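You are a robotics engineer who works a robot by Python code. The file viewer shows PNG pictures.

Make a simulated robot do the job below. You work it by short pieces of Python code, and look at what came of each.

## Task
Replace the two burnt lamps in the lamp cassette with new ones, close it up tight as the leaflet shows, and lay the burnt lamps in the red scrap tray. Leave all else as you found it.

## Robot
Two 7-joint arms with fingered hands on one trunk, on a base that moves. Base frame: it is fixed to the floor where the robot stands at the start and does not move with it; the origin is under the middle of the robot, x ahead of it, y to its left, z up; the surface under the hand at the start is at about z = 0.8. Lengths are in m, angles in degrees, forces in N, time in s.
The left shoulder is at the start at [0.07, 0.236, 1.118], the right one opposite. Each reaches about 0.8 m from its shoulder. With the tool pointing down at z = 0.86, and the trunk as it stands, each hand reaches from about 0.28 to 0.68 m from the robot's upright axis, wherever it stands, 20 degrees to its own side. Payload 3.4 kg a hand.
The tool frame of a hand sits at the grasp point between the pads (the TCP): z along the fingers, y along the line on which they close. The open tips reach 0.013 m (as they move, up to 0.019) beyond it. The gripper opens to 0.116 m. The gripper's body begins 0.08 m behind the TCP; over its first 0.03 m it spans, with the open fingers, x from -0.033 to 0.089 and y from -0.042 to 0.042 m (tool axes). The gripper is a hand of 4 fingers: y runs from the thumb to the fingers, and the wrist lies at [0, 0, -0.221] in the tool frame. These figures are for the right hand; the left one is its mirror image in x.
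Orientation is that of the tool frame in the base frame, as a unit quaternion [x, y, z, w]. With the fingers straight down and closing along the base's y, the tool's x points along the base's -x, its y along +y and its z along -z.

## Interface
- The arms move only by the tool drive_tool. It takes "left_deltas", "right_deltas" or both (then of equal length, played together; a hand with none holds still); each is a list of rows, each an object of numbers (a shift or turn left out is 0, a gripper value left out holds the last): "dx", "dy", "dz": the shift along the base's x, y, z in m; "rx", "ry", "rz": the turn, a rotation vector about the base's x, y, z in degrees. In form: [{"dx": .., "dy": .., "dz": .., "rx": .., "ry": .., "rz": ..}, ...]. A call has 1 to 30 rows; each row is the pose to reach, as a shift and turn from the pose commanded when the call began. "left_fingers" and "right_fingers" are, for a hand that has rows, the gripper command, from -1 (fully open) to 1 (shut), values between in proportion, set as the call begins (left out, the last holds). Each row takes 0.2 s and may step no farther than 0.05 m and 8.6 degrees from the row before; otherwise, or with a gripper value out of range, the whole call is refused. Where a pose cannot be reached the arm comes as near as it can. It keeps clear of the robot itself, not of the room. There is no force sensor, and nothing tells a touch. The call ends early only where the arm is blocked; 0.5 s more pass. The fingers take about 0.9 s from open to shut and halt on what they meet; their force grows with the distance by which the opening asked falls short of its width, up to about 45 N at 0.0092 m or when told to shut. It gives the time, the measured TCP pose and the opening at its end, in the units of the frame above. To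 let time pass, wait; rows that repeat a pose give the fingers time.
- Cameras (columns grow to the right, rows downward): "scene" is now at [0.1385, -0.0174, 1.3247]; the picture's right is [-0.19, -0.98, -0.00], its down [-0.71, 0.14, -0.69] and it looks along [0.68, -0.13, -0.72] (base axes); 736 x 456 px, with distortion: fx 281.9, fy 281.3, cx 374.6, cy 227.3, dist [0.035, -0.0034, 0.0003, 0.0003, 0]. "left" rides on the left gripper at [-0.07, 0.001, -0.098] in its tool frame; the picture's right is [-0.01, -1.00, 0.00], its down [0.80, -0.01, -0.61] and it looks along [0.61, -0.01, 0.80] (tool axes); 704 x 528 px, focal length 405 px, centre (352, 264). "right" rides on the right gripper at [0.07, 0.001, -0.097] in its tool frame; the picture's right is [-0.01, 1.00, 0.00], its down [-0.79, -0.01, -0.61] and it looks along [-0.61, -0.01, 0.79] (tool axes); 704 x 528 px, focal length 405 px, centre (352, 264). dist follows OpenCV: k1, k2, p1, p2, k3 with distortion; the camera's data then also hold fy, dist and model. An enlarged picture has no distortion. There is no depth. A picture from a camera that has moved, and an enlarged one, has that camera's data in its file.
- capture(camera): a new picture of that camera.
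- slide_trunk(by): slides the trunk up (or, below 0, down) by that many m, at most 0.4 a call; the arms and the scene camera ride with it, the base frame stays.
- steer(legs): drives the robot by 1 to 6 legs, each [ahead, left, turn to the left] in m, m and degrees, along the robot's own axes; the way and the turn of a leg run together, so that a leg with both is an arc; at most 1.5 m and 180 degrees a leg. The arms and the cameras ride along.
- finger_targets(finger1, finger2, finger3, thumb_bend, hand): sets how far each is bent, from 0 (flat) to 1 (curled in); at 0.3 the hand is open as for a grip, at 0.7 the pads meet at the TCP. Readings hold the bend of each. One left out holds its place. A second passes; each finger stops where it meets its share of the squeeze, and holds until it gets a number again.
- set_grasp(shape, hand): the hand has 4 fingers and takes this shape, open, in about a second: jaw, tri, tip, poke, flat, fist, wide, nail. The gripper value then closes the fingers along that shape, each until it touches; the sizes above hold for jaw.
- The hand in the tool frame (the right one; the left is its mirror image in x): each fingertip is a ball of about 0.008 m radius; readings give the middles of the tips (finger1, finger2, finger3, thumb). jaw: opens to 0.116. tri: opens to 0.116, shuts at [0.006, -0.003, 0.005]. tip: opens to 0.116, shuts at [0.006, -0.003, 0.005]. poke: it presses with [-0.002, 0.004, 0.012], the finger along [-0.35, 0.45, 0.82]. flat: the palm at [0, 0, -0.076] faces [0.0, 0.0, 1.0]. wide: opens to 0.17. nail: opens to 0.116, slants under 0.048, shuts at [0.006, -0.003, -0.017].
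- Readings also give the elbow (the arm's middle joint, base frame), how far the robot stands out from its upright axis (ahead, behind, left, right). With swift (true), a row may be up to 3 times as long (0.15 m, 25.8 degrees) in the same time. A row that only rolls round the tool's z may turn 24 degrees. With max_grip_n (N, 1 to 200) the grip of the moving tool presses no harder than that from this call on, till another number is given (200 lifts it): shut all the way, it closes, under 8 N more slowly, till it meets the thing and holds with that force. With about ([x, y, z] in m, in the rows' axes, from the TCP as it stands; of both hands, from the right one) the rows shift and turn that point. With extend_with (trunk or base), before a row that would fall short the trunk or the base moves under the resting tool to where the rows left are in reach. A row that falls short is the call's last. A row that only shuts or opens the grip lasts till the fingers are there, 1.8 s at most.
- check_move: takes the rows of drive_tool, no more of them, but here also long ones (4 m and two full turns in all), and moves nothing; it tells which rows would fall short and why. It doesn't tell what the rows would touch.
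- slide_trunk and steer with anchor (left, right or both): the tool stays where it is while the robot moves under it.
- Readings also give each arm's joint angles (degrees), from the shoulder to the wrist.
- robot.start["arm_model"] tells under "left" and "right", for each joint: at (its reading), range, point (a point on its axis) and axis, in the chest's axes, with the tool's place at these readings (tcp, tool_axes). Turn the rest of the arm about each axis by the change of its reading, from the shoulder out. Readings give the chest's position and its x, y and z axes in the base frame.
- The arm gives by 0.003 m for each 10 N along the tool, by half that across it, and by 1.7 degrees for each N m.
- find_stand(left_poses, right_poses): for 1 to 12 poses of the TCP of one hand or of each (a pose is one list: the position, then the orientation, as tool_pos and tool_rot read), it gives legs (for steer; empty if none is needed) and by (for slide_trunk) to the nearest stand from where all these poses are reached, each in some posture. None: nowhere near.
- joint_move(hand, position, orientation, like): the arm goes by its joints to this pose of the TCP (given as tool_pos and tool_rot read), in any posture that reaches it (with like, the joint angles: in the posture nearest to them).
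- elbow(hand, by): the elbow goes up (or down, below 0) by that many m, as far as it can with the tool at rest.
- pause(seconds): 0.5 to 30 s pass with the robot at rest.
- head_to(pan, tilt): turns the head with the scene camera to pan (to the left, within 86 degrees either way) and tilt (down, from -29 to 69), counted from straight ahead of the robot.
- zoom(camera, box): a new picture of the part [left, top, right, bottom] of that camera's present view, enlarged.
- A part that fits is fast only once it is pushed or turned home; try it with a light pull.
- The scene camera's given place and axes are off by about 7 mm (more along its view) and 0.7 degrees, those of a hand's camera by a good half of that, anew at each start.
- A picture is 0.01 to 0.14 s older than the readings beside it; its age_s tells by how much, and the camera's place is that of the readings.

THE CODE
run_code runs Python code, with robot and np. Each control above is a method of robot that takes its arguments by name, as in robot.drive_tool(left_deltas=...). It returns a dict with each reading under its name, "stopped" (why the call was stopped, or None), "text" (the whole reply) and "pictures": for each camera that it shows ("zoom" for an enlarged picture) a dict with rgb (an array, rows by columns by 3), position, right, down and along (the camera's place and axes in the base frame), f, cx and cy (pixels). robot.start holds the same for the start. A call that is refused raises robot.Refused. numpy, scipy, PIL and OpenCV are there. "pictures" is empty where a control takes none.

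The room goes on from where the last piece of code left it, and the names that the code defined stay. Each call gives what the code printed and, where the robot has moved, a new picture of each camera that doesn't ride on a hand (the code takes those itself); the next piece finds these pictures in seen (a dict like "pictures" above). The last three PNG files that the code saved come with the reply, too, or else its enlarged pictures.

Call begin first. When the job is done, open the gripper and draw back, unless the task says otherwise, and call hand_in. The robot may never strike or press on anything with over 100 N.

Request:
begin()

```text
The code runs in /workdir/runs/start0.
time_s: 0.0
left_tool_pos: [0.5476, 0.1563, 1.0729]
left_tool_rot: [0.001, 1.0, 0.0, -0.001]
left_opening: 0.116
left_shape: jaw
left_bend: [0.3, 0.3, 0.3, 0.3]
left_fingertips: [[-0.0192, 0.0663, 0.0051], [0.0193, 0.0667, 0.0052], [0.0188, -0.0656, 0.0053], [-0.0187, -0.0664, 0.0046]]
left_joint angles: [100.4, 25.2, -72.5, 67.4, -89.5, 113.7, -46.3]
left_elbow: [0.3245, 0.3257, 1.173]
right_tool_pos: [0.4794, -0.3184, 0.9909]
right_tool_rot: [0.0, 1.0, 0.0, -0.001]
right_opening: 0.1159
right_shape: jaw
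right_bend: [0.3, 0.3, 0.3, 0.3]
right_fingertips: [[0.0189, 0.0666, 0.0054], [-0.0191, 0.0661, 0.0055], [-0.0186, -0.0659, 0.0051], [0.0193, -0.066, 0.0042]]
right_joint angles: [73.4, 57.3, -51.3, 97.2, -96.6, 115.2, 125.4]
right_elbow: [0.2356, -0.4529, 1.0873]
trunk travel left (down, up): [-0.625, 0.315]
robot x, y, heading: [0.0008, -0.0019, 0.1]
stands out: [0.643, 0.263, 0.401, 0.529]
chest position: [0.003, -0.0008, 1.1184]
chest axes: [[1.0, 0.0, -0.0032], [0.0, 1.0, 0.0007], [0.0032, -0.0007, 1.0]]
head pan, tilt: [-11.1, 46.3]
at 0 s; pictures: scene
```

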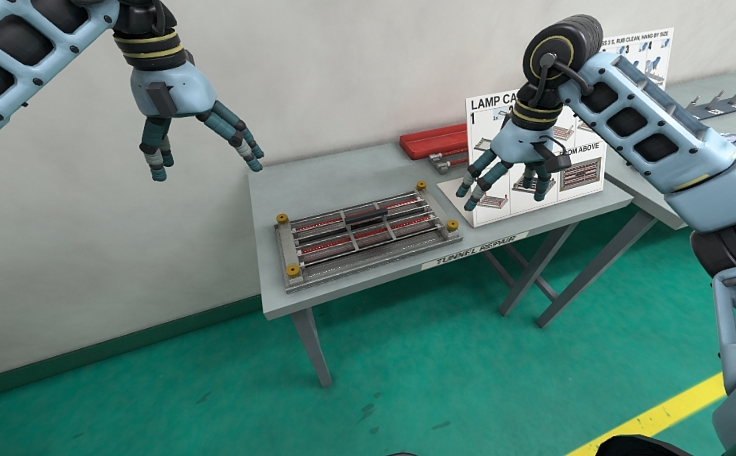

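```python
from PIL import Image
import os, json
def save(p,name):
    Image.fromarray(np.asarray(p['rgb']).astype(np.uint8)).save(name)
print(robot.start.keys())
print(robot.start['arm_model'])
r=robot.zoom(camera='scene',box=[260,160,480,310]); save(r['pictures']['zoom'],'a.png')
print({k:v for k,v in r['pictures']['zoom'].items() if k!='rgb'}, r['pictures']['zoom']['rgb'].shape)
r=robot.capture(camera='left'); save(r['pictures']['left'],'b.png')
r=robot.capture(camera='right'); save(r['pictures']['right'],'c.png')
print(r['text'])
```

```text
dict_keys(['stopped', 'text', 'time_s', 'left_tool_pos', 'left_tool_rot', 'left_opening', 'left_shape', 'left_bend', 'left_fingertips', 'left_joint angles', 'left_elbow', 'right_tool_pos', 'right_tool_rot', 'right_opening', 'right_shape', 'right_bend', 'right_fingertips', 'right_joint angles', 'right_elbow', 'trunk travel left (down, up)', 'robot x, y, heading', 'stands out', 'chest position', 'chest axes', 'head pan, tilt', 'pictures', 'arm_model'])
{'left': {'at': [100.41, 25.22, -72.51, 67.4, -89.52, 113.71, -46.25], 'range': [[-66.0, 170.0], [-23.0, 147.0], [-147.0, 147.0], [2.0, 144.0], [-164.0, 164.0], [-115.0, 115.0], [-172.0, 172.0]], 'point': [[0.0665, 0.1699, 0.0002], [0.0665, 0.2368, 0.0001], [0.1394, 0.2718, 0.0138], [0.3195, 0.3287, 0.0562], [0.4033, 0.288, 0.0959], [0.5395, 0.1575, 0.1797], [0.5397, 0.1575, 0.1247]], 'axis': [[0.0, -1.0, 0.0007], [-0.1837, 0.0007, 0.983], [-0.8893, -0.4262, -0.1659], [0.3011, -0.2725, -0.9138], [-0.6595, 0.6326, -0.406], [0.6912, 0.7227, 0.0032], [-0.0052, 0.0006, 1.0]], 'slides': [False, False, False, False, False, False, False], 'tcp': [0.5406, 0.1574, -0.0417], 'tool_axes': [[-1.0, -0.0004, -0.0052], [-0.0004, 1.0, -0.0006], [0.0052, -0.0006, -1.0]]}, 'right': {'at': [73.39, 57.26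, -51.33, 97.19, -96.55, 115.2, 125.4], 'range': [[-66.0, 170.0], [-23.0, 147.0], [-147.0, 147.0], [2.0, 144.0], [-164.0, 164.0], [-115.0, 115.0], [-172.0, 172.0]], 'point': [[0.0665, -0.1684, 0.0004], [0.0665, -0.2353, 0.0005], [0.109, -0.3044, -0.012], [0.2315, -0.4533, -0.0294], [0.3205, -0.4248, 0.0095], [0.4723, -0.3165, 0.0981], [0.4726, -0.3166, 0.0431]], 'axis': [[0.0, -1.0, 0.0007], [-0.2828, -0.0007, -0.9592], [0.5187, -0.8412, -0.1524], [-0.2834, -0.3373, 0.8977], [0.7353, 0.5244, 0.4292], [-0.5792, 0.8152, -0.0036], [0.0052, -0.0008, -1.0]], 'slides': [False, False, False, False, False, False, False], 'tcp': [0.4734, -0.3167, -0.1234], 'tool_axes': [[-1.0, 0.0001, -0.0052], [0.0001, 1.0, -0.0008], [0.0052, -0.0008, -1.0]]}}
{'position': array([ 0.1385, -0.0174,  1.3247]), 'right': array([-1.925e-01, -9.813e-01, -1.000e-04]), 'down': array([-0.7111,  0.1395, -0.6891]), 'along': array([ 0.6762, -0.1326, -0.7246]), 'f': 854.6, 'cx': 381.7, 'cy': 204.0, 'age_s': 0.032} (454, 736, 3)
taken
at 0 s; pictures: a.png, b.png, c.png
```

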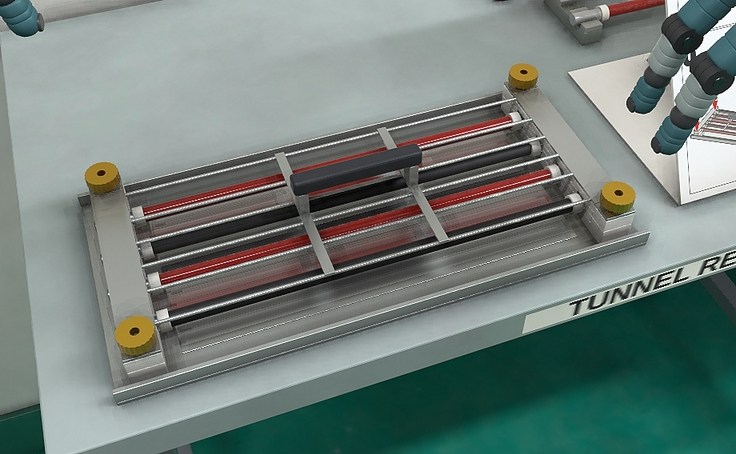

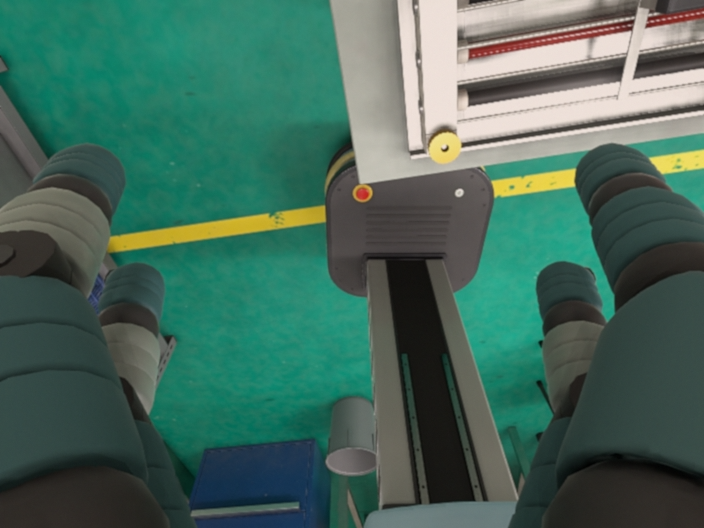

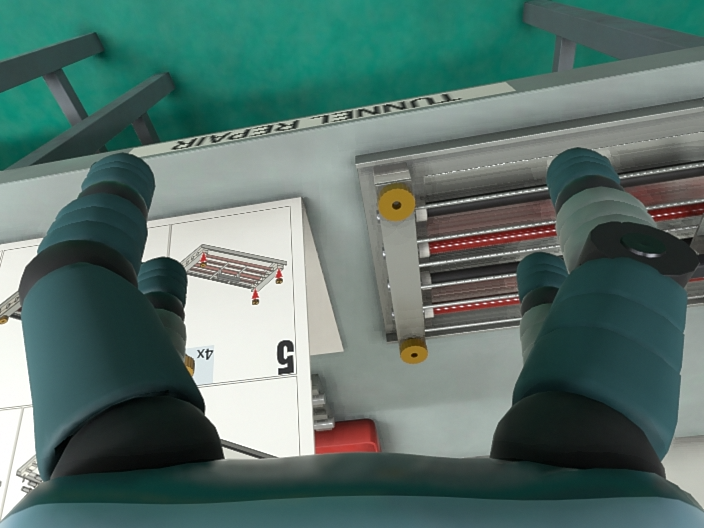

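```python
rows=[{'dz':0.03*i,'dx':-0.02*i,'dy':0.01*i} for i in range(1,7)]
print(robot.check_move(right_deltas=rows)['text'])
r=robot.zoom(camera='scene',box=[380,60,700,260]); save(r['pictures']['zoom'],'a.png')
```

```text
every row is in reach
right fingertips at the last pose, as now bent (base frame): [[0.34, -0.191, 1.167], [0.378, -0.191, 1.167], [0.378, -0.323, 1.167], [0.34, -0.323, 1.167]]
at 0 s; pictures: scene, a.png
```

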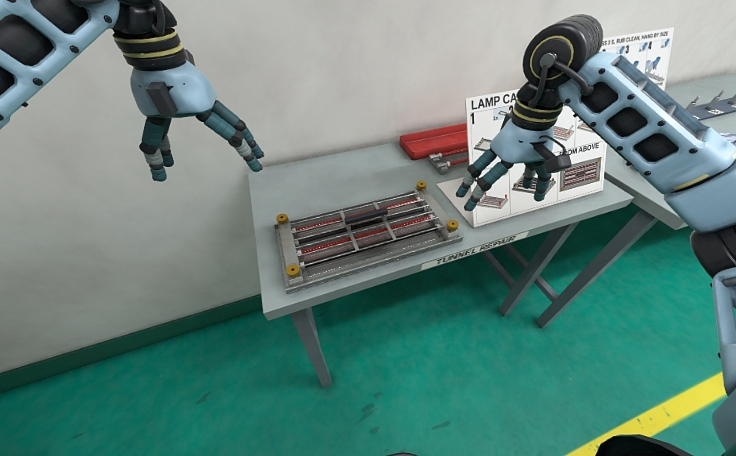

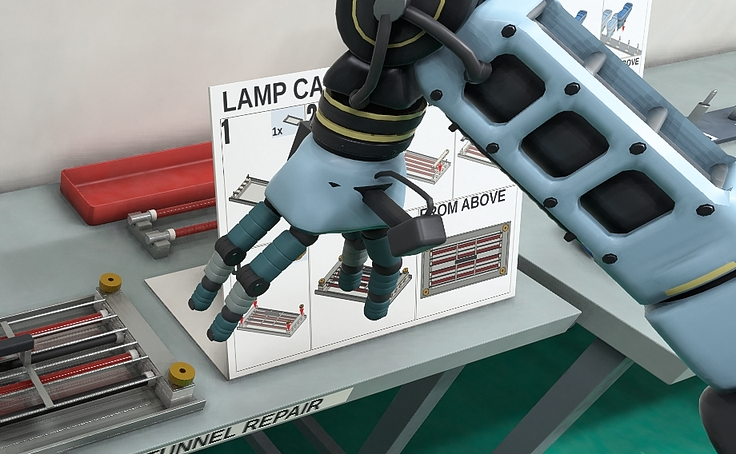

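```python
rows=[{'dz':0.005*i,'dx':-0.03*i,'dy':-0.014*i} for i in range(1,10)]
print(robot.check_move(right_deltas=rows)['text'])
r=robot.drive_tool(right_deltas=rows); print(r['text'])
r=robot.zoom(camera='scene',box=[455,75,625,235]); save(r['pictures']['zoom'],'a.png')
```

```text
every row is in reach
right fingertips at the last pose, as now bent (base frame): [[0.19, -0.377, 1.032], [0.228, -0.377, 1.032], [0.228, -0.509, 1.032], [0.19, -0.509, 1.032]]
time_s: 3.2
left_tool_pos: [0.5479, 0.156, 1.073]
left_tool_rot: [0.001, 1.0, 0.001, -0.001]
left_opening: 0.116
left_shape: jaw
left_bend: [0.3, 0.3, 0.3, 0.3]
left_fingertips: [[-0.0192, 0.0663, 0.0051], [0.0193, 0.0667, 0.0052], [0.0188, -0.0656, 0.0053], [-0.0187, -0.0664, 0.0046]]
left_joint angles: [100.4, 24.9, -72.7, 66.7, -89.7, 113.6, -46.7]
left_elbow: [0.3251, 0.3262, 1.174]
right_tool_pos: [0.2107, -0.4447, 1.037]
right_tool_rot: [0.0, 1.0, 0.001, -0.001]
right_opening: 0.1159
right_shape: jaw
right_bend: [0.3, 0.3, 0.3, 0.3]
right_fingertips: [[0.0189, 0.0666, 0.0054], [-0.0191, 0.0661, 0.0055], [-0.0186, -0.0659, 0.0051], [0.0193, -0.066, 0.0042]]
right_joint angles: [75.5, 131.5, -51.1, 132.5, -63.5, 103.3, 97.4]
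right_elbow: [-0.0858, -0.4562, 1.1765]
right joints allow a turn about the tool's z of: [80.0, -270.0]
trunk travel left (down, up): [-0.625, 0.315]
robot x, y, heading: [0.0008, -0.0019, 0.1]
stands out: [0.643, 0.263, 0.399, 0.527]
chest position: [0.0021, -0.0012, 1.1181]
chest axes: [[1.0, 0.0, -0.0018], [0.0, 1.0, 0.0009], [0.0018, -0.0009, 1.0]]
head pan, tilt: [-11.1, 46.3]
at 3 s; pictures: scene, a.png
```

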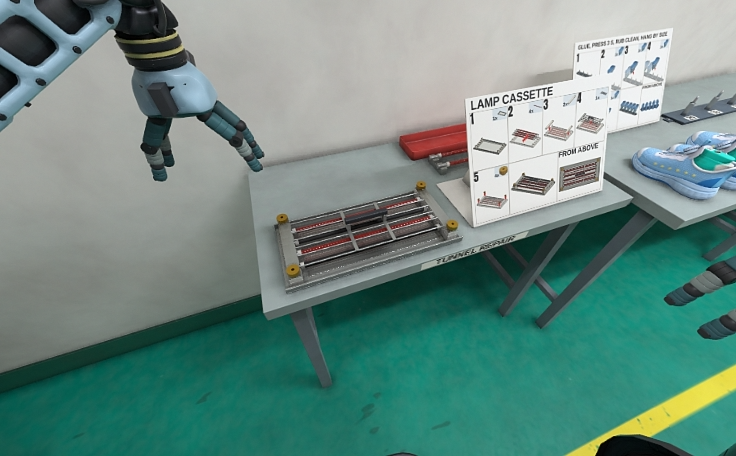

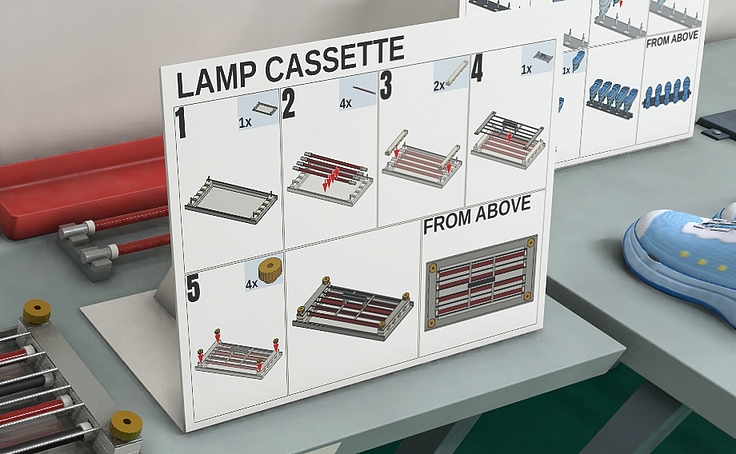

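```python
r=robot.zoom(camera='scene',box=[470,100,545,160]); save(r['pictures']['zoom'],'a.png')
r=robot.zoom(camera='scene',box=[540,88,615,148]); save(r['pictures']['zoom'],'b.png')
r=robot.zoom(camera='scene',box=[470,150,610,225]); save(r['pictures']['zoom'],'c.png')
```

```text
at 3 s; pictures: a.png, b.png, c.png
```

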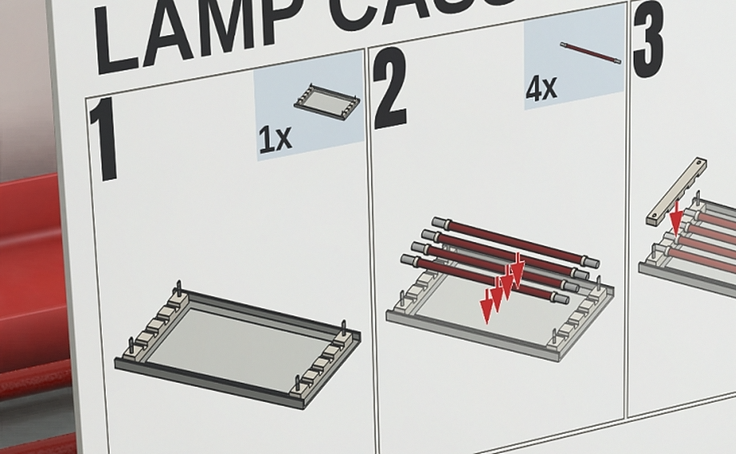

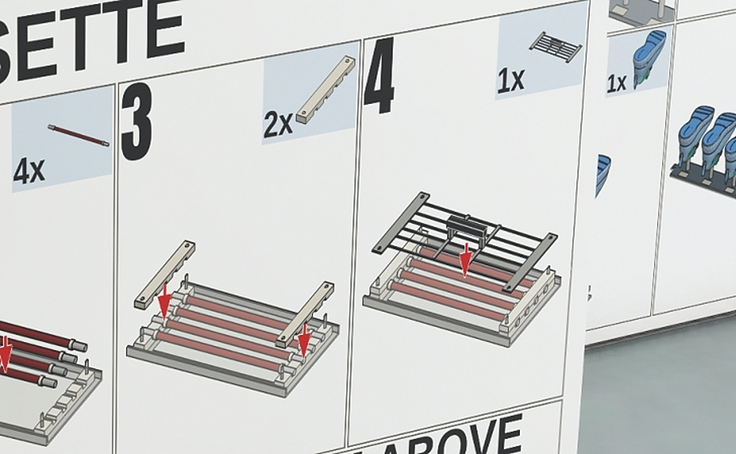

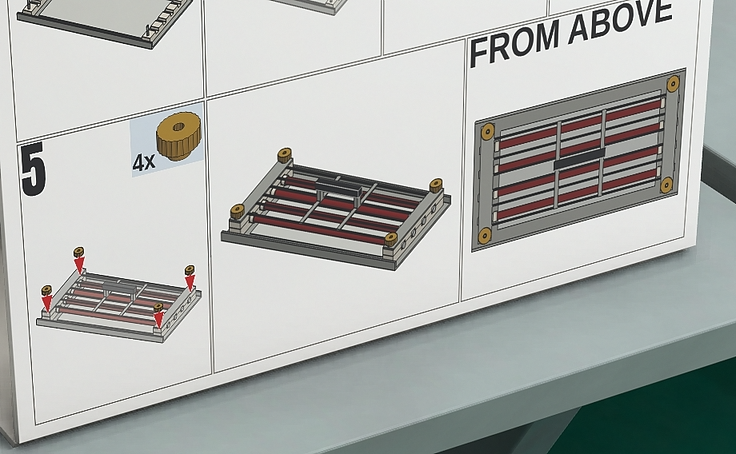

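```python
import cv2
from scipy.spatial.transform import Rotation as Rot
np.set_printoptions(precision=4,suppress=True,linewidth=160)
def ray(p,u,v):
    if p.get('dist') is not None and np.any(p.get('dist')):
        K=np.array([[p['f'],0,p['cx']],[0,p.get('fy',p['f']),p['cy']],[0,0,1]])
        x,y=cv2.undistortPoints(np.array([[[u,v]]],float),K,np.array(p['dist'],float))[0,0]
    else:
        x=(u-p['cx'])/p['f']; y=(v-p['cy'])/p.get('fy',p['f'])
    d=np.array(p['along'])+x*np.array(p['right'])+y*np.array(p['down'])
    return np.array(p['position'],float),d/np.linalg.norm(d)
def onz(p,u,v,z):
    o,d=ray(p,u,v); return o+d*(z-o[2])/d[2]
def proj(p,X):
    X=np.atleast_2d(X)-np.array(p['position'])
    c=np.stack([X@np.array(p['right']),X@np.array(p['down']),X@np.array(p['along'])],1)
    K=np.array([[p['f'],0,p['cx']],[0,p.get('fy',p['f']),p['cy']],[0,0,1]])
    D=np.array(p['dist'],float) if p.get('dist') is not None else np.zeros(5)
    return cv2.projectPoints(c,np.zeros(3),np.zeros(3),K,D)[0][:,0]
def tri(obs):
    A=np.zeros((3,3));b=np.zeros(3);R=[]
    for p,u,v in obs:
        o,d=ray(p,u,v);M=np.eye(3)-np.outer(d,d);A+=M;b+=M@o;R.append((o,M))
    X=np.linalg.solve(A,b)
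    return X,[round(float(np.linalg.norm(M@(X-o))),4) for o,M in R]
print({k:v for k,v in seen['scene'].items() if k!='rgb'})
S=seen['scene']
for n,(u,v) in dict(tableFL=(264,313),tableBL=(248,173),tableFR=(632,197),leafL=(474,228),leafR=(603,190),leafFoot=(436,184),casFL=(287,291),casFR=(462,239),trayFL=(412,160),trayBL=(400,145)).items():
    print(n,onz(S,u,v,0.8))
for n,(u,v) in dict(nFL=(293,269),nBL=(282,217),nBR=(421,184),nFR=(452,224)).items():
    print(n,onz(S,u,v,0.85))
r=robot.zoom(camera='scene',box=[390,115,490,195]); save(r['pictures']['zoom'],'a.png')
r=robot.zoom(camera='scene',box=[265,200,365,300]); save(r['pictures']['zoom'],'b.png')
r=robot.zoom(camera='scene',box=[390,170,480,250]); save(r['pictures']['zoom'],'c.png')
```

```text
{'position': array([ 0.1367, -0.0178,  1.3254]), 'right': array([-0.1926, -0.9813, -0.0006]), 'down': array([-0.7101,  0.1398, -0.6901]), 'along': array([ 0.6772, -0.1325, -0.7238]), 'f': 281.9, 'cx': 374.6, 'cy': 227.3, 'fy': 281.3, 'dist': array([ 0.035 , -0.0034,  0.0003,  0.0003,  0.    ]), 'model': 'radial', 'age_s': 0.038}
tableFL [0.4398 0.1466 0.8   ]
tableBL [0.9356 0.2293 0.8   ]
tableFR [ 0.6047 -0.84    0.8   ]
leafL [ 0.5768 -0.3629  0.8   ]
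leafR [ 0.6474 -0.7868  0.8   ]
leafFoot [ 0.7696 -0.33    0.8   ]
casFL [0.4814 0.1032 0.8   ]
casFR [ 0.5474 -0.3179  0.8   ]
trayFL [ 0.9083 -0.2956  0.8   ]
trayBL [ 1.0085 -0.2806  0.8   ]
nFL [0.4983 0.0808 0.85  ]
nBL [0.6582 0.1072 0.85  ]
nBR [ 0.7174 -0.2603  0.85  ]
nFR [ 0.5569 -0.2853  0.85  ]
at 3 s; pictures: a.png, b.png, c.png
```

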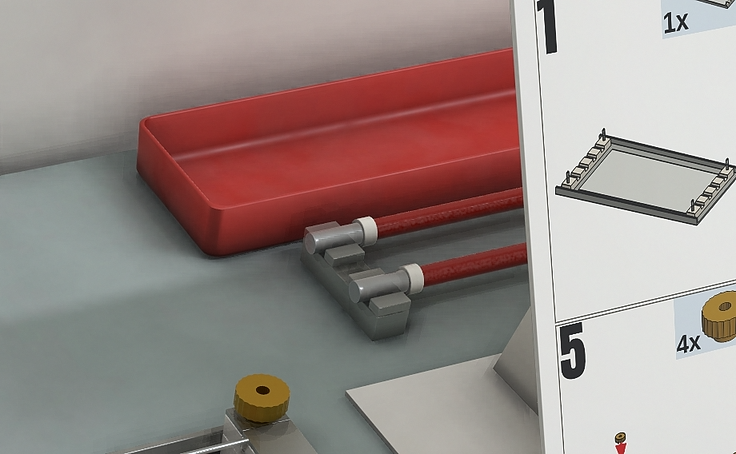

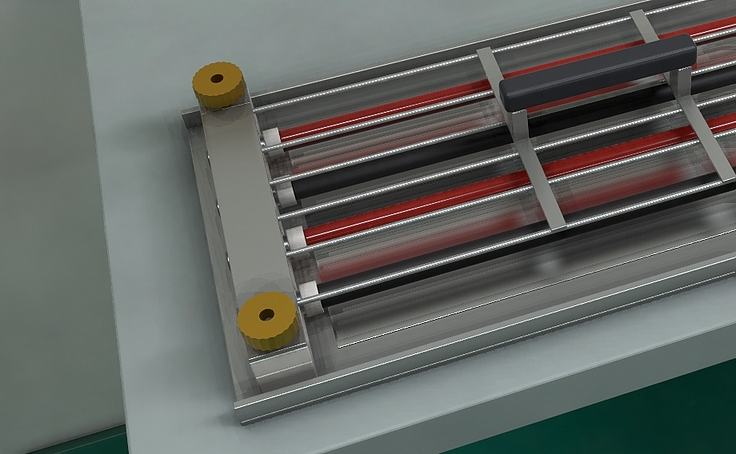

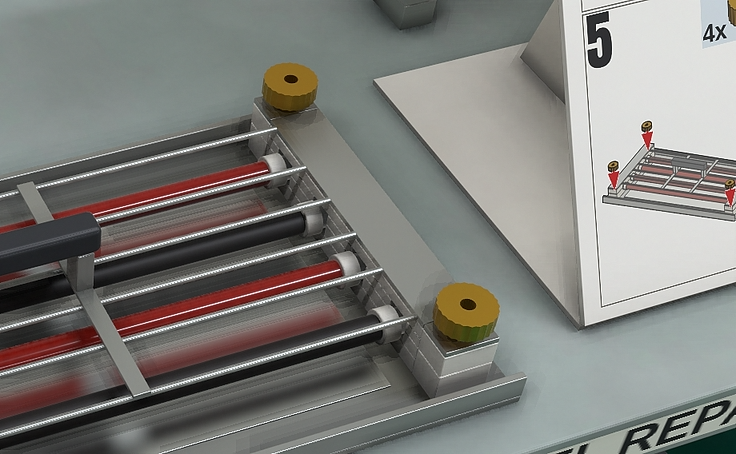

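```python
import time,datetime
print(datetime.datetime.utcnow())
P={}
def Z(name,cam,box,fn=None):
    r=robot.zoom(camera=cam,box=[int(round(b)) for b in box]); p=r['pictures']['zoom']; P[name]=p
    if fn: save(p,fn)
    return p
def Cp(name,cam,fn=None):
    r=robot.capture(camera=cam); p=r['pictures'][cam]; P[name]=p
    if fn: save(p,fn)
    return p
Z('s0L','scene',[265,200,365,300]);Z('s0R','scene',[390,170,480,250]);Z('s0T','scene',[390,115,490,195]);Z('s0leaf','scene',[455,75,625,235]);Cp('s0','scene')
for n,(u,v) in dict(legFL=(326,387),leg2=(505,315),leg3=(541,326),wall=(0,392),wall2=(260,318)).items(): print(n,onz(S,u,v,0.0))
r=robot.head_to(pan=0,tilt=69); save(r['pictures']['scene'],'a.png')
r=robot.head_to(pan=-50,tilt=50); save(r['pictures']['scene'],'b.png')
print(r['text'])
```

```text
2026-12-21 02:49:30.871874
legFL [0.5086 0.1173 0.    ]
leg2 [ 0.6603 -0.7795  0.    ]
leg3 [ 0.5776 -0.9189  0.    ]
wall [0.767  1.3998 0.    ]
wall2 [0.8779 0.4141 0.    ]
Traceback (most recent call last):
  File "code6", line 15, in <module>
    r=robot.head_to(pan=0,tilt=69); save(r['pictures']['scene'],'a.png')
                                         ~~~~~~~~~~~~~^^^^^^^^^
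KeyError: 'scene'
at 4 s; pictures: scene, 019_zoom.png, 020_zoom.png, 021_zoom.png
```

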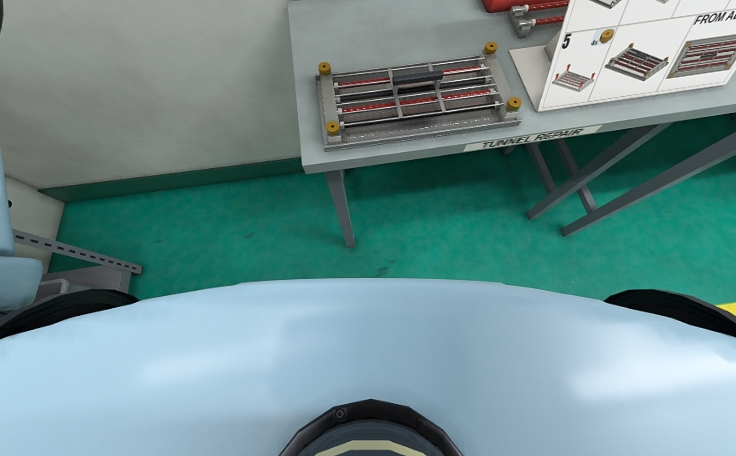

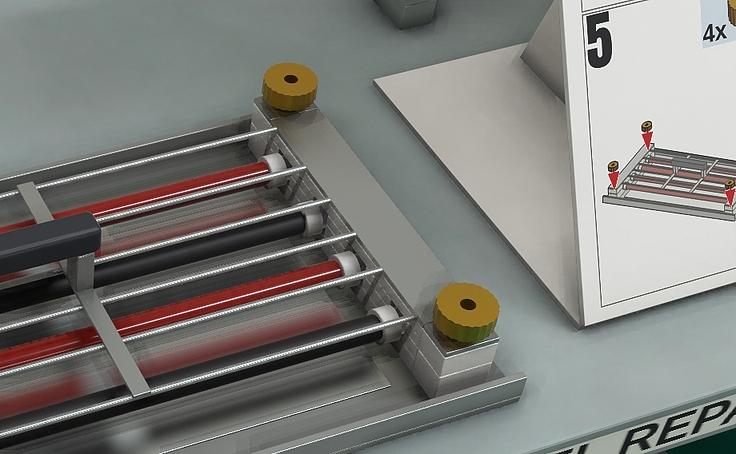

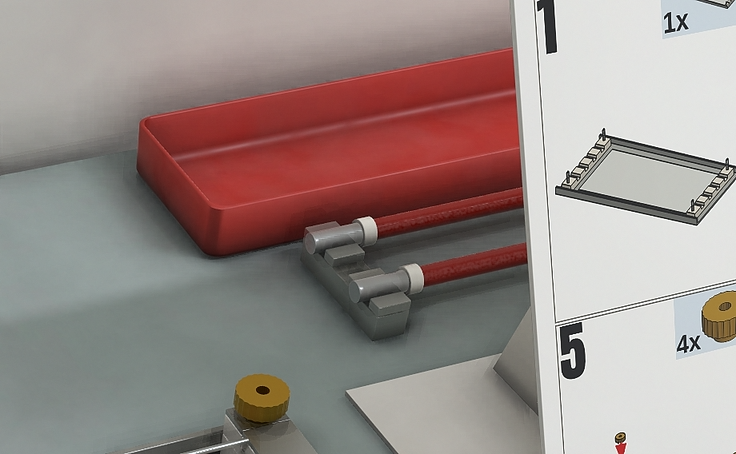

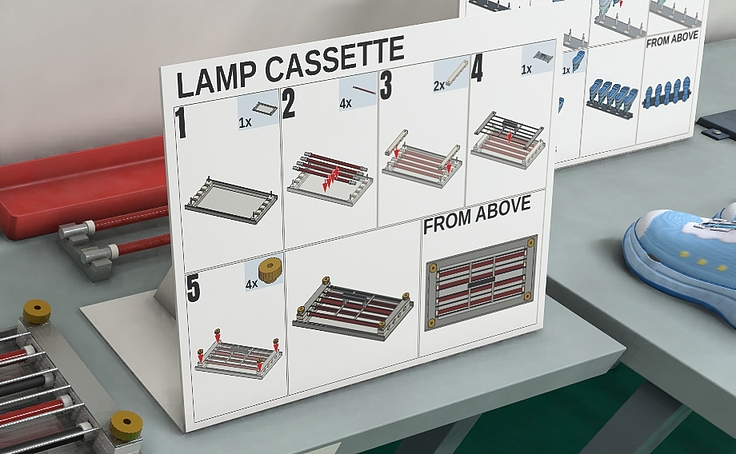

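```python
def st(r,keys=None):
    global LAST
    LAST=r
    if r.get('stopped'): print('STOPPED',r['stopped'])
    return r
def show(r,h):
    print(h,'pos',r[h+'_tool_pos'],'rot',r[h+'_tool_rot'],'open',r[h+'_opening'],'q',r[h+'_joint angles'],'elb',r[h+'_elbow'])
r=st(robot.slide_trunk(by=0.12))
r=st(robot.head_to(pan=-15,tilt=50))
Cp('s1','scene','a.png')
r=st(robot.steer(legs=[[0.14,-0.165,0],[0,0,9.2]]))
print(r['text'])
```

```text
time_s: 10.5
left_tool_pos: [0.656, 0.075, 1.1934]
left_tool_rot: [-0.079, 0.997, 0.001, -0.001]
left_opening: 0.116
left_shape: jaw
left_bend: [0.3, 0.3, 0.3, 0.3]
left_fingertips: [[-0.0192, 0.0663, 0.0051], [0.0193, 0.0667, 0.0052], [0.0188, -0.0656, 0.0053], [-0.0187, -0.0664, 0.0046]]
left_joint angles: [100.3, 24.9, -72.5, 66.8, -89.7, 113.8, -46.6]
left_elbow: [0.4102, 0.2052, 1.2941]
right_tool_pos: [0.4193, -0.571, 1.157]
right_tool_rot: [-0.079, 0.997, 0.001, -0.001]
right_opening: 0.1159
right_shape: jaw
right_bend: [0.3, 0.3, 0.3, 0.3]
right_fingertips: [[0.0189, 0.0666, 0.0054], [-0.0191, 0.0661, 0.0055], [-0.0186, -0.0659, 0.0051], [0.0193, -0.066, 0.0042]]
right_joint angles: [75.1, 131.7, -50.7, 132.4, -63.2, 103.2, 97.3]
right_elbow: [0.1277, -0.6286, 1.2998]
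trunk travel left (down, up): [-0.745, 0.195]
robot x, y, heading: [0.1425, -0.1667, 9.2]
stands out: [0.644, 0.263, 0.399, 0.527]
chest position: [0.1426, -0.1671, 1.2394]
chest axes: [[0.9873, 0.1585, -0.0024], [-0.1585, 0.9874, 0.001], [0.0025, -0.0006, 1.0]]
head pan, tilt: [-15.0, 50.0]
at 10 s; pictures: scene, a.png
```

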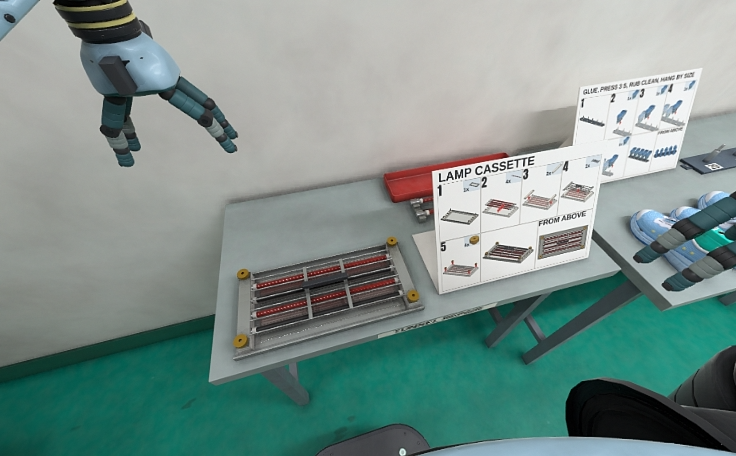

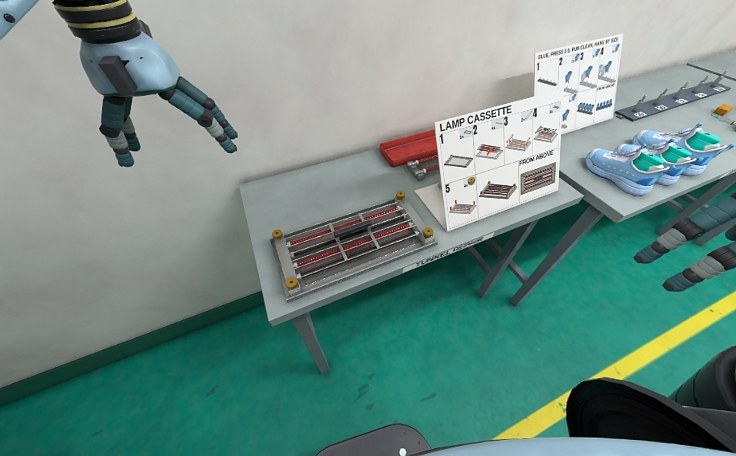

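```python
Cp('s2','scene')
Z('s2L','scene',[215,262,315,362],'a.png');Z('s2R','scene',[355,225,455,315],'b.png');Z('s2leaf','scene',[375,135,635,305],'c.png')
```

```text
at 10 s; pictures: a.png, b.png, c.png
```

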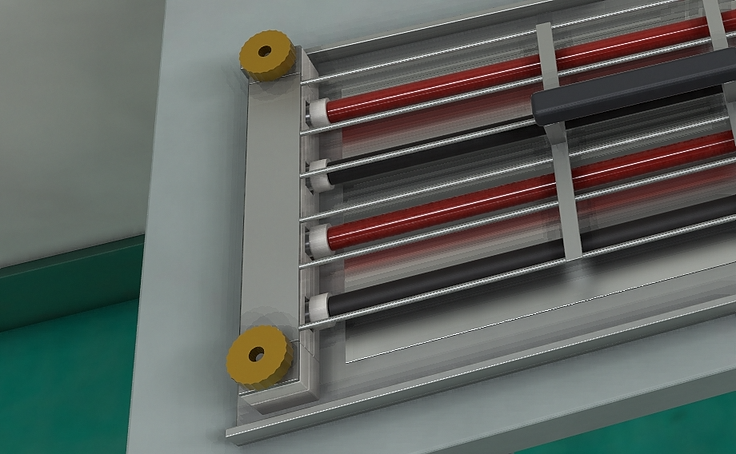

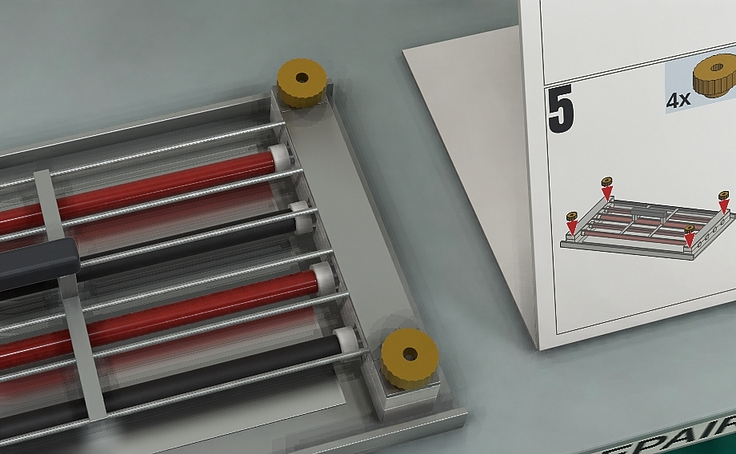

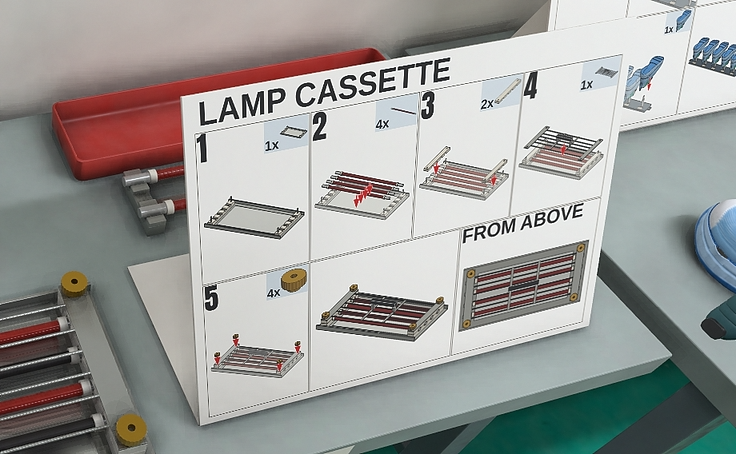

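```python
F={}
F['nBL']=tri([(P['s0L'],217,78),(P['s2L'],264,51)])
F['nFL']=tri([(P['s0L'],266,314),(P['s2L'],256,354)])
F['nBR']=tri([(P['s0R'],290,79),(P['s2R'],302,77)])
F['nFR']=tri([(P['s0R'],467,304),(P['s2R'],410,354)])
F['leafBL']=tri([(P['s0leaf'],188,432),(P['s2leaf'],201,425)])
F['leafTL']=tri([(P['s0leaf'],161,66),(P['s2leaf'],183,96)])
F['leafBR']=tri([(P['s0leaf'],543,328),(P['s2leaf'],590,326)])
F['leafFoot']=tri([(P['s0R'],373,78),(P['s2R'],402,50)])
F['trayBLtop']=tri([(P['s0T'],143,121),(P['s2leaf'],54,103)])
F['trayFLtop']=tri([(P['s0T'],215,208),(P['s2leaf'],77,161)])
F['newB']=tri([(P['s0T'],366,231),(P['s2leaf'],153,175)])
F['newF']=tri([(P['s0T'],413,278),(P['s2leaf'],169,206)])
for k,v in F.items(): print(k,v)
```

```text
nBL (array([0.6505, 0.1062, 0.8571]), [0.0004, 0.0004])
nFL (array([0.4936, 0.0805, 0.8561]), [0.0002, 0.0002])
nBR (array([ 0.7116, -0.2579,  0.8551]), [0.0002, 0.0002])
nFR (array([ 0.5534, -0.2836,  0.8554]), [0.0002, 0.0002])
leafBL (array([ 0.5698, -0.3557,  0.812 ]), [0.0009, 0.0009])
leafTL (array([ 0.7178, -0.3324,  1.0705]), [0.0001, 0.0001])
leafBR (array([ 0.6364, -0.7685,  0.8104]), [0.0, 0.0])
leafFoot (array([ 0.7578, -0.3231,  0.8111]), [0.0001, 0.0001])
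trayBLtop (array([ 0.9978, -0.2751,  0.8396]), [0.0011, 0.0011])
trayFLtop (array([ 0.8884, -0.2875,  0.8442]), [0.001, 0.001])
newB (array([ 0.8743, -0.3739,  0.8274]), [0.0005, 0.0005])
newF (array([ 0.8223, -0.3809,  0.8297]), [0.001, 0.001])
at 10 s; pictures: none, as the robot has not moved
```

```python
TH=np.radians(9.3); C0=np.array([0.6023,-0.0887,0])
RT=Rot.from_euler('z',TH)
def W(u,v,z): return C0+RT.apply([u,v,z])
def T(X): return RT.inv().apply(np.asarray(X,float)-C0)
R0=Rot.from_quat([0,1,0,0])
def Rdown(yaw): return RT*Rot.from_euler('z',yaw,degrees=True)*R0
def pose(h,r=None):
    r=r or LAST
    return np.array(r[h+'_tool_pos'],float),Rot.from_quat(r[h+'_tool_rot'])
def yawof(R):
    return (RT.inv()*R*R0.inv()).as_euler('xyz',degrees=True)
def rep(h):
    p,R=pose(h); print(h,'T',T(p),'rpy',yawof(R).round(2),'open',LAST[h+'_opening'],'q',LAST[h+'_joint angles'],'elb',T(LAST[h+'_elbow']).round(3),'t',LAST['time_s'])
def mkrows(dp,rv,step=0.03,astep=7.0,nmin=1):
    dp=np.asarray(dp,float);rv=np.asarray(rv,float)
    n=int(max(nmin,np.ceil(np.linalg.norm(dp)/step),np.ceil(np.linalg.norm(rv)/astep)))
    return [dict(zip(['dx','dy','dz','rx','ry','rz'],[float(x) for x in np.r_[dp,rv]*i/n])) for i in range(1,n+1)],n
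def rel(h,dp=(0,0,0),rv=(0,0,0),step=0.03,astep=7.0,fingers=None,nmin=1,**kw):
    dp=np.asarray(dp,float);rv=np.asarray(rv,float)
    rows,n=mkrows(dp,rv,step,astep,nmin)
    k=int(np.ceil(n/30))
    for j in range(k):
        rows,_=mkrows(dp/k,rv/k,step,astep,int(np.ceil(nmin/k)))
        a={h+'_deltas':rows}
        if fingers is not None: a[h+'_fingers']=float(fingers)
        r=st(robot.drive_tool(**a,**kw))
        if r['stopped']: break
    return r
def goto(h,p=None,R=None,**kw):
    p0,Rc=pose(h)
    dp=np.zeros(3) if p is None else np.asarray(p)-p0
    rv=np.zeros(3) if R is None else (R*Rc.inv()).as_rotvec(degrees=True)
    return rel(h,dp,rv,**kw)
def grip(h,val,n=1,**kw):
    return st(robot.drive_tool(**{h+'_deltas':[{}]*n,h+'_fingers':float(val)},**kw))
AM=robot.start['arm_model']
def fk(h,q):
    m=AM[h];Rc=np.eye(3);t=np.zeros(3);pts=[];axs=[]
    for i in range(7):
        pt=np.array(m['point'][i]);ax=np.array(m['axis'][i]);ax=ax/np.linalg.norm(ax)
        pts.append(Rc@pt+t);axs.append(Rc@ax)
        Ri=Rot.from_rotvec(ax*np.radians(q[i]-m['at'][i])).as_matrix()
        t=t+Rc@(pt-Ri@pt);Rc=Rc@Ri
    return Rc@np.array(m['tcp'])+t, Rc@np.array(m['tool_axes']).T, np.array(pts),np.array(axs)
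def chest(r=None):
    r=r or LAST
    return np.array(r['chest position']),np.array(r['chest axes']).T
for h in ['left','right']:
    p,R,pts,axs=fk(h,LAST[h+'_joint angles']);c,Rc=chest()
    print(c+Rc@p,pose(h)[0],(Rot.from_matrix(Rc@R)*pose(h)[1].inv()).as_rotvec(degrees=True), c+Rc@pts[3],LAST[h+'_elbow'])
TIPS={}
for sh in ['tri','tip','nail','jaw']:
    r=st(robot.set_grasp(shape=sh,hand='left'))
    print(sh,r['left_opening'],r['left_fingertips'],r['left_bend'])
    for g in [0.2,0.5,0.8]:
        r=grip('left',g)
        TIPS[sh,g]=np.array(r['left_fingertips'])
        print('  ',g,r['left_opening'],r['left_fingertips'],r['left_bend'])
        if g==0.5: Cp('hand_'+sh,'left')
im=np.vstack([np.hstack([P['hand_tri']['rgb'],P['hand_tip']['rgb']]),np.hstack([P['hand_nail']['rgb'],P['hand_jaw']['rgb']])])
Image.fromarray(im.astype(np.uint8)).save('a.png')
```

```text
[0.6523 0.0741 1.1955] [0.656  0.075  1.1934] [-0.0408 -0.0525  0.037 ] [0.4069 0.2067 1.2948] [0.4102, 0.2052, 1.2941]
[ 0.4147 -0.5716  1.1596] [ 0.4193 -0.571   1.157 ] [-0.0955 -0.0885  0.0322] [ 0.127  -0.6298  1.2993] [0.1277, -0.6286, 1.2998]
tri 0.116 [[-0.0192, 0.0663, 0.0051], [0.0193, 0.0667, 0.0052], [0.0188, -0.0656, 0.0053], [-0.0187, -0.0664, 0.0046]] [0.3, 0.3, 0.3, 0.3]
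   0.2 0.0464 [[-0.0196, 0.0315, 0.0052], [0.0196, 0.03, 0.0053], [0.0187, -0.0316, 0.0048], [-0.0187, -0.0303, 0.0034]] [0.54, 0.54, 0.54, 0.54]
   0.5 0.0285 [[-0.0188, 0.0204, 0.0046], [0.0191, 0.0214, 0.0044], [0.0191, -0.021, 0.0044], [-0.0185, -0.022, 0.0045]] [0.62, 0.62, 0.62, 0.6]
   0.8 0.0104 [[-0.0188, 0.0108, 0.0041], [0.0189, 0.0113, 0.0033], [0.0193, -0.0114, 0.0036], [-0.0187, -0.0116, 0.0034]] [0.69, 0.69, 0.69, 0.66]
tip 0.1159 [[-0.0189, 0.0652, 0.0042], [0.0193, 0.0646, 0.0048], [0.0188, -0.0649, 0.0048], [-0.0197, -0.0647, 0.0054]] [0.31, 0.31, 0.31, 0.29]
   0.2 0.044 [[-0.0187, 0.0294, 0.0044], [0.0192, 0.0291, 0.0042], [0.0186, -0.0292, 0.0044], [-0.0192, -0.0295, 0.0037]] [0.55, 0.55, 0.56, 0.55]
   0.5 0.0286 [[-0.0187, 0.022, 0.0033], [0.0187, 0.022, 0.0043], [0.0192, -0.0205, 0.0039], [-0.0193, -0.0218, 0.0038]] [0.61, 0.61, 0.61, 0.6]
   0.8 0.0097 [[-0.0184, 0.0061, 0.0022], [0.019, 0.0078, 0.0031], [0.0198, -0.0089, 0.0027], [-0.019, -0.0103, 0.0034]] [0.71, 0.71, 0.71, 0.67]
nail 0.1153 [[-0.0192, 0.0642, 0.0054], [0.0187, 0.0645, 0.0047], [0.0189, -0.0637, 0.0042], [-0.019, -0.0659, 0.0053]] [0.31, 0.31, 0.31, 0.3]
   0.2 0.0464 [[-0.0188, 0.0278, -0.0138], [0.0198, 0.0269, -0.0143], [0.0189, -0.0278, -0.0147], [-0.019, -0.0274, -0.0146]] [0.58, 0.59, 0.59, 0.48]
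   0.5 0.0283 [[-0.0186, 0.022, -0.0169], [0.0186, 0.0218, -0.0178], [0.0197, -0.0232, -0.0177], [-0.0191, -0.0218, -0.0168]] [0.64, 0.65, 0.64, 0.48]
   0.8 0.0117 [[-0.0192, 0.0138, -0.0176], [0.0182, 0.0127, -0.0165], [0.019, -0.0129, -0.0169], [-0.0178, -0.0133, -0.017]] [0.72, 0.72, 0.72, 0.48]
jaw 0.1137 [[-0.0195, 0.0653, 0.0049], [0.0191, 0.0636, 0.0043], [0.0183, -0.0645, 0.0054], [-0.0182, -0.0657, 0.0054]] [0.31, 0.31, 0.31, 0.3]
   0.2 0.0464 [[-0.0191, 0.0306, 0.004], [0.019, 0.0317, 0.0041], [0.0188, -0.0302, 0.0043], [-0.0191, -0.0306, 0.0042]] [0.55, 0.55, 0.55, 0.54]
   0.5 0.0281 [[-0.0178, 0.0216, 0.004], [0.0187, 0.0213, 0.0051], [0.0191, -0.0216, 0.0033], [-0.0188, -0.0219, 0.0049]] [0.61, 0.61, 0.61, 0.6]
   0.8 0.0096 [[-0.0188, 0.0069, 0.0023], [0.0193, 0.0075, 0.0023], [0.0187, -0.0084, 0.0016], [-0.0195, -0.0085, 0.0036]] [0.71, 0.71, 0.7, 0.67]
at 32 s; pictures: scene, a.png
```

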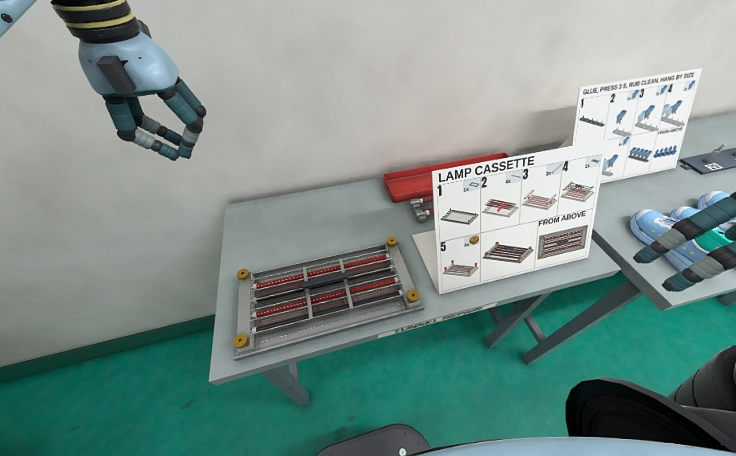

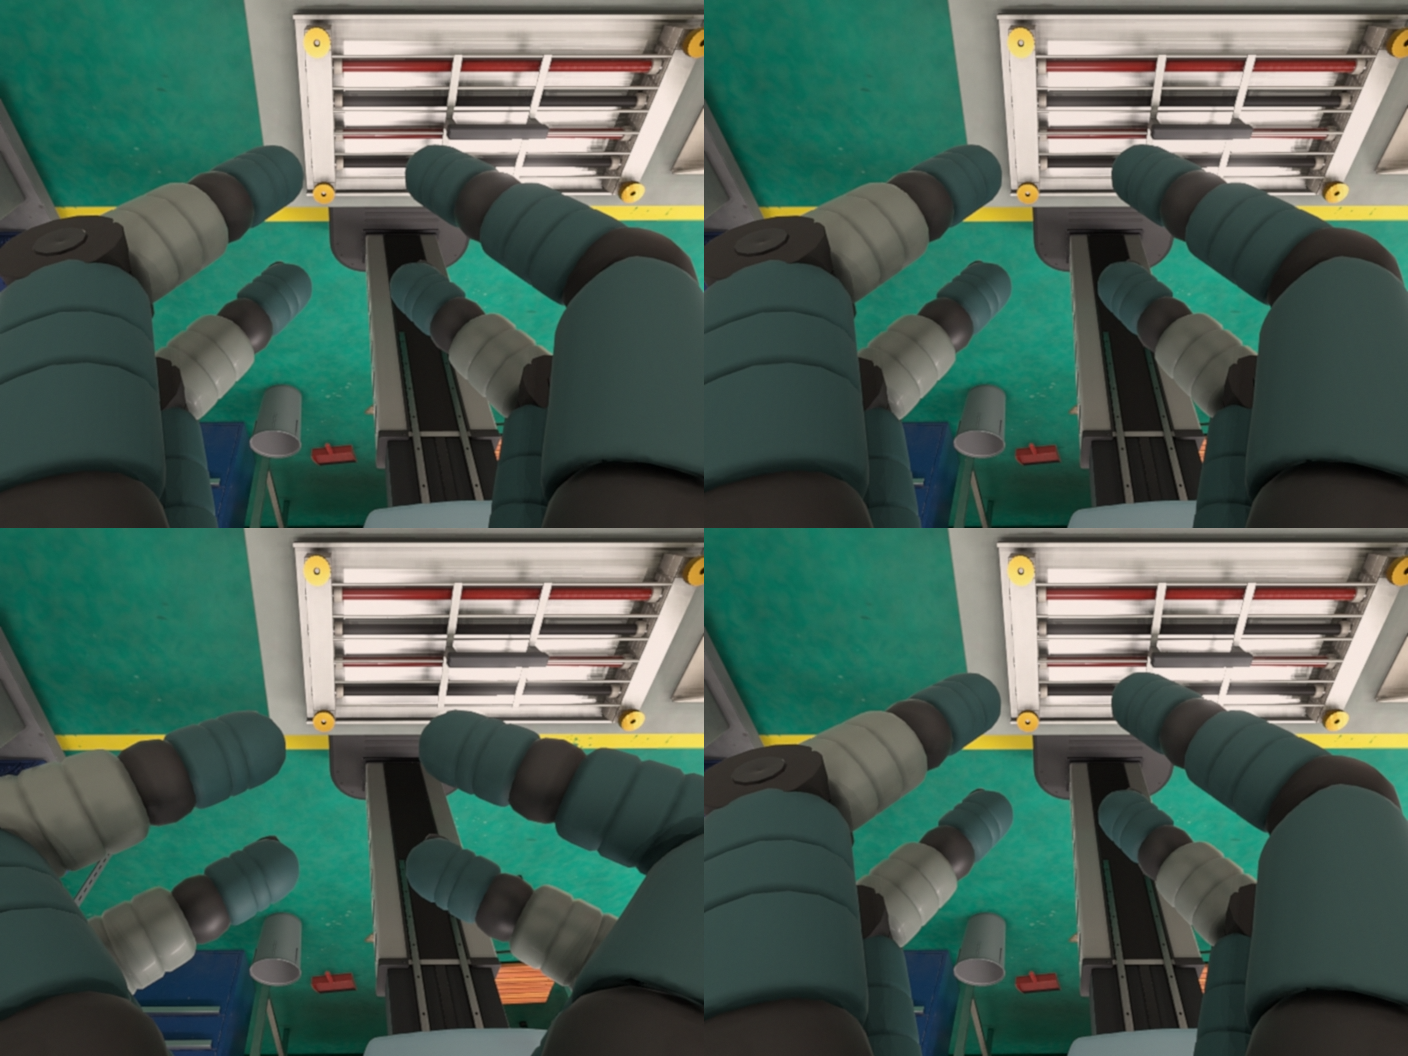

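```python
grip('left',-1)
rep('left')
goto('left',W(0.0,0.15,0.98),Rdown(0)); rep('left')
Cp('c1','left','a.png')
goto('left',W(-0.08,0.185,0.92),Rdown(0)); rep('left')
Cp('c2','left','b.png')
print({k:v for k,v in P['c2'].items() if k!='rgb'})
Z('c2z','left',[252,100,452,250],'c.png')
```

```text
left T [0.0765 0.153  1.1945] rpy [ 0.11 -0.01 -0.24] open 0.1151 q [100.3, 25.2, -72.4, 67.3, -89.6, 113.9, -46.3] elb [-0.144  0.323  1.292] t 33.4
left T [0.0012 0.1502 0.978 ] rpy [ 0.11 -0.01 -0.24] open 0.1151 q [85.6, 42.5, -91.4, 101.9, -94.1, 86.5, -30.5] elb [-0.177  0.398  1.22 ] t 35.7
left T [-0.0806  0.1855  0.9198] rpy [-0.33  0.14  0.46] open 0.1151 q [78.7, 57.2, -96.1, 121.2, -103.3, 79.7, -24.0] elb [-0.231  0.448  1.203] t 37.1
{'position': array([0.5622, 0.0946, 1.0178]), 'right': array([ 0.1756, -0.9845,  0.0061]), 'down': array([-0.7816, -0.1357,  0.6089]), 'along': array([-0.5986, -0.1117, -0.7933]), 'f': 405.3, 'cx': 352.0, 'cy': 264.0, 'age_s': 0.03}
at 37 s; pictures: scene, a.png, b.png, c.png
```

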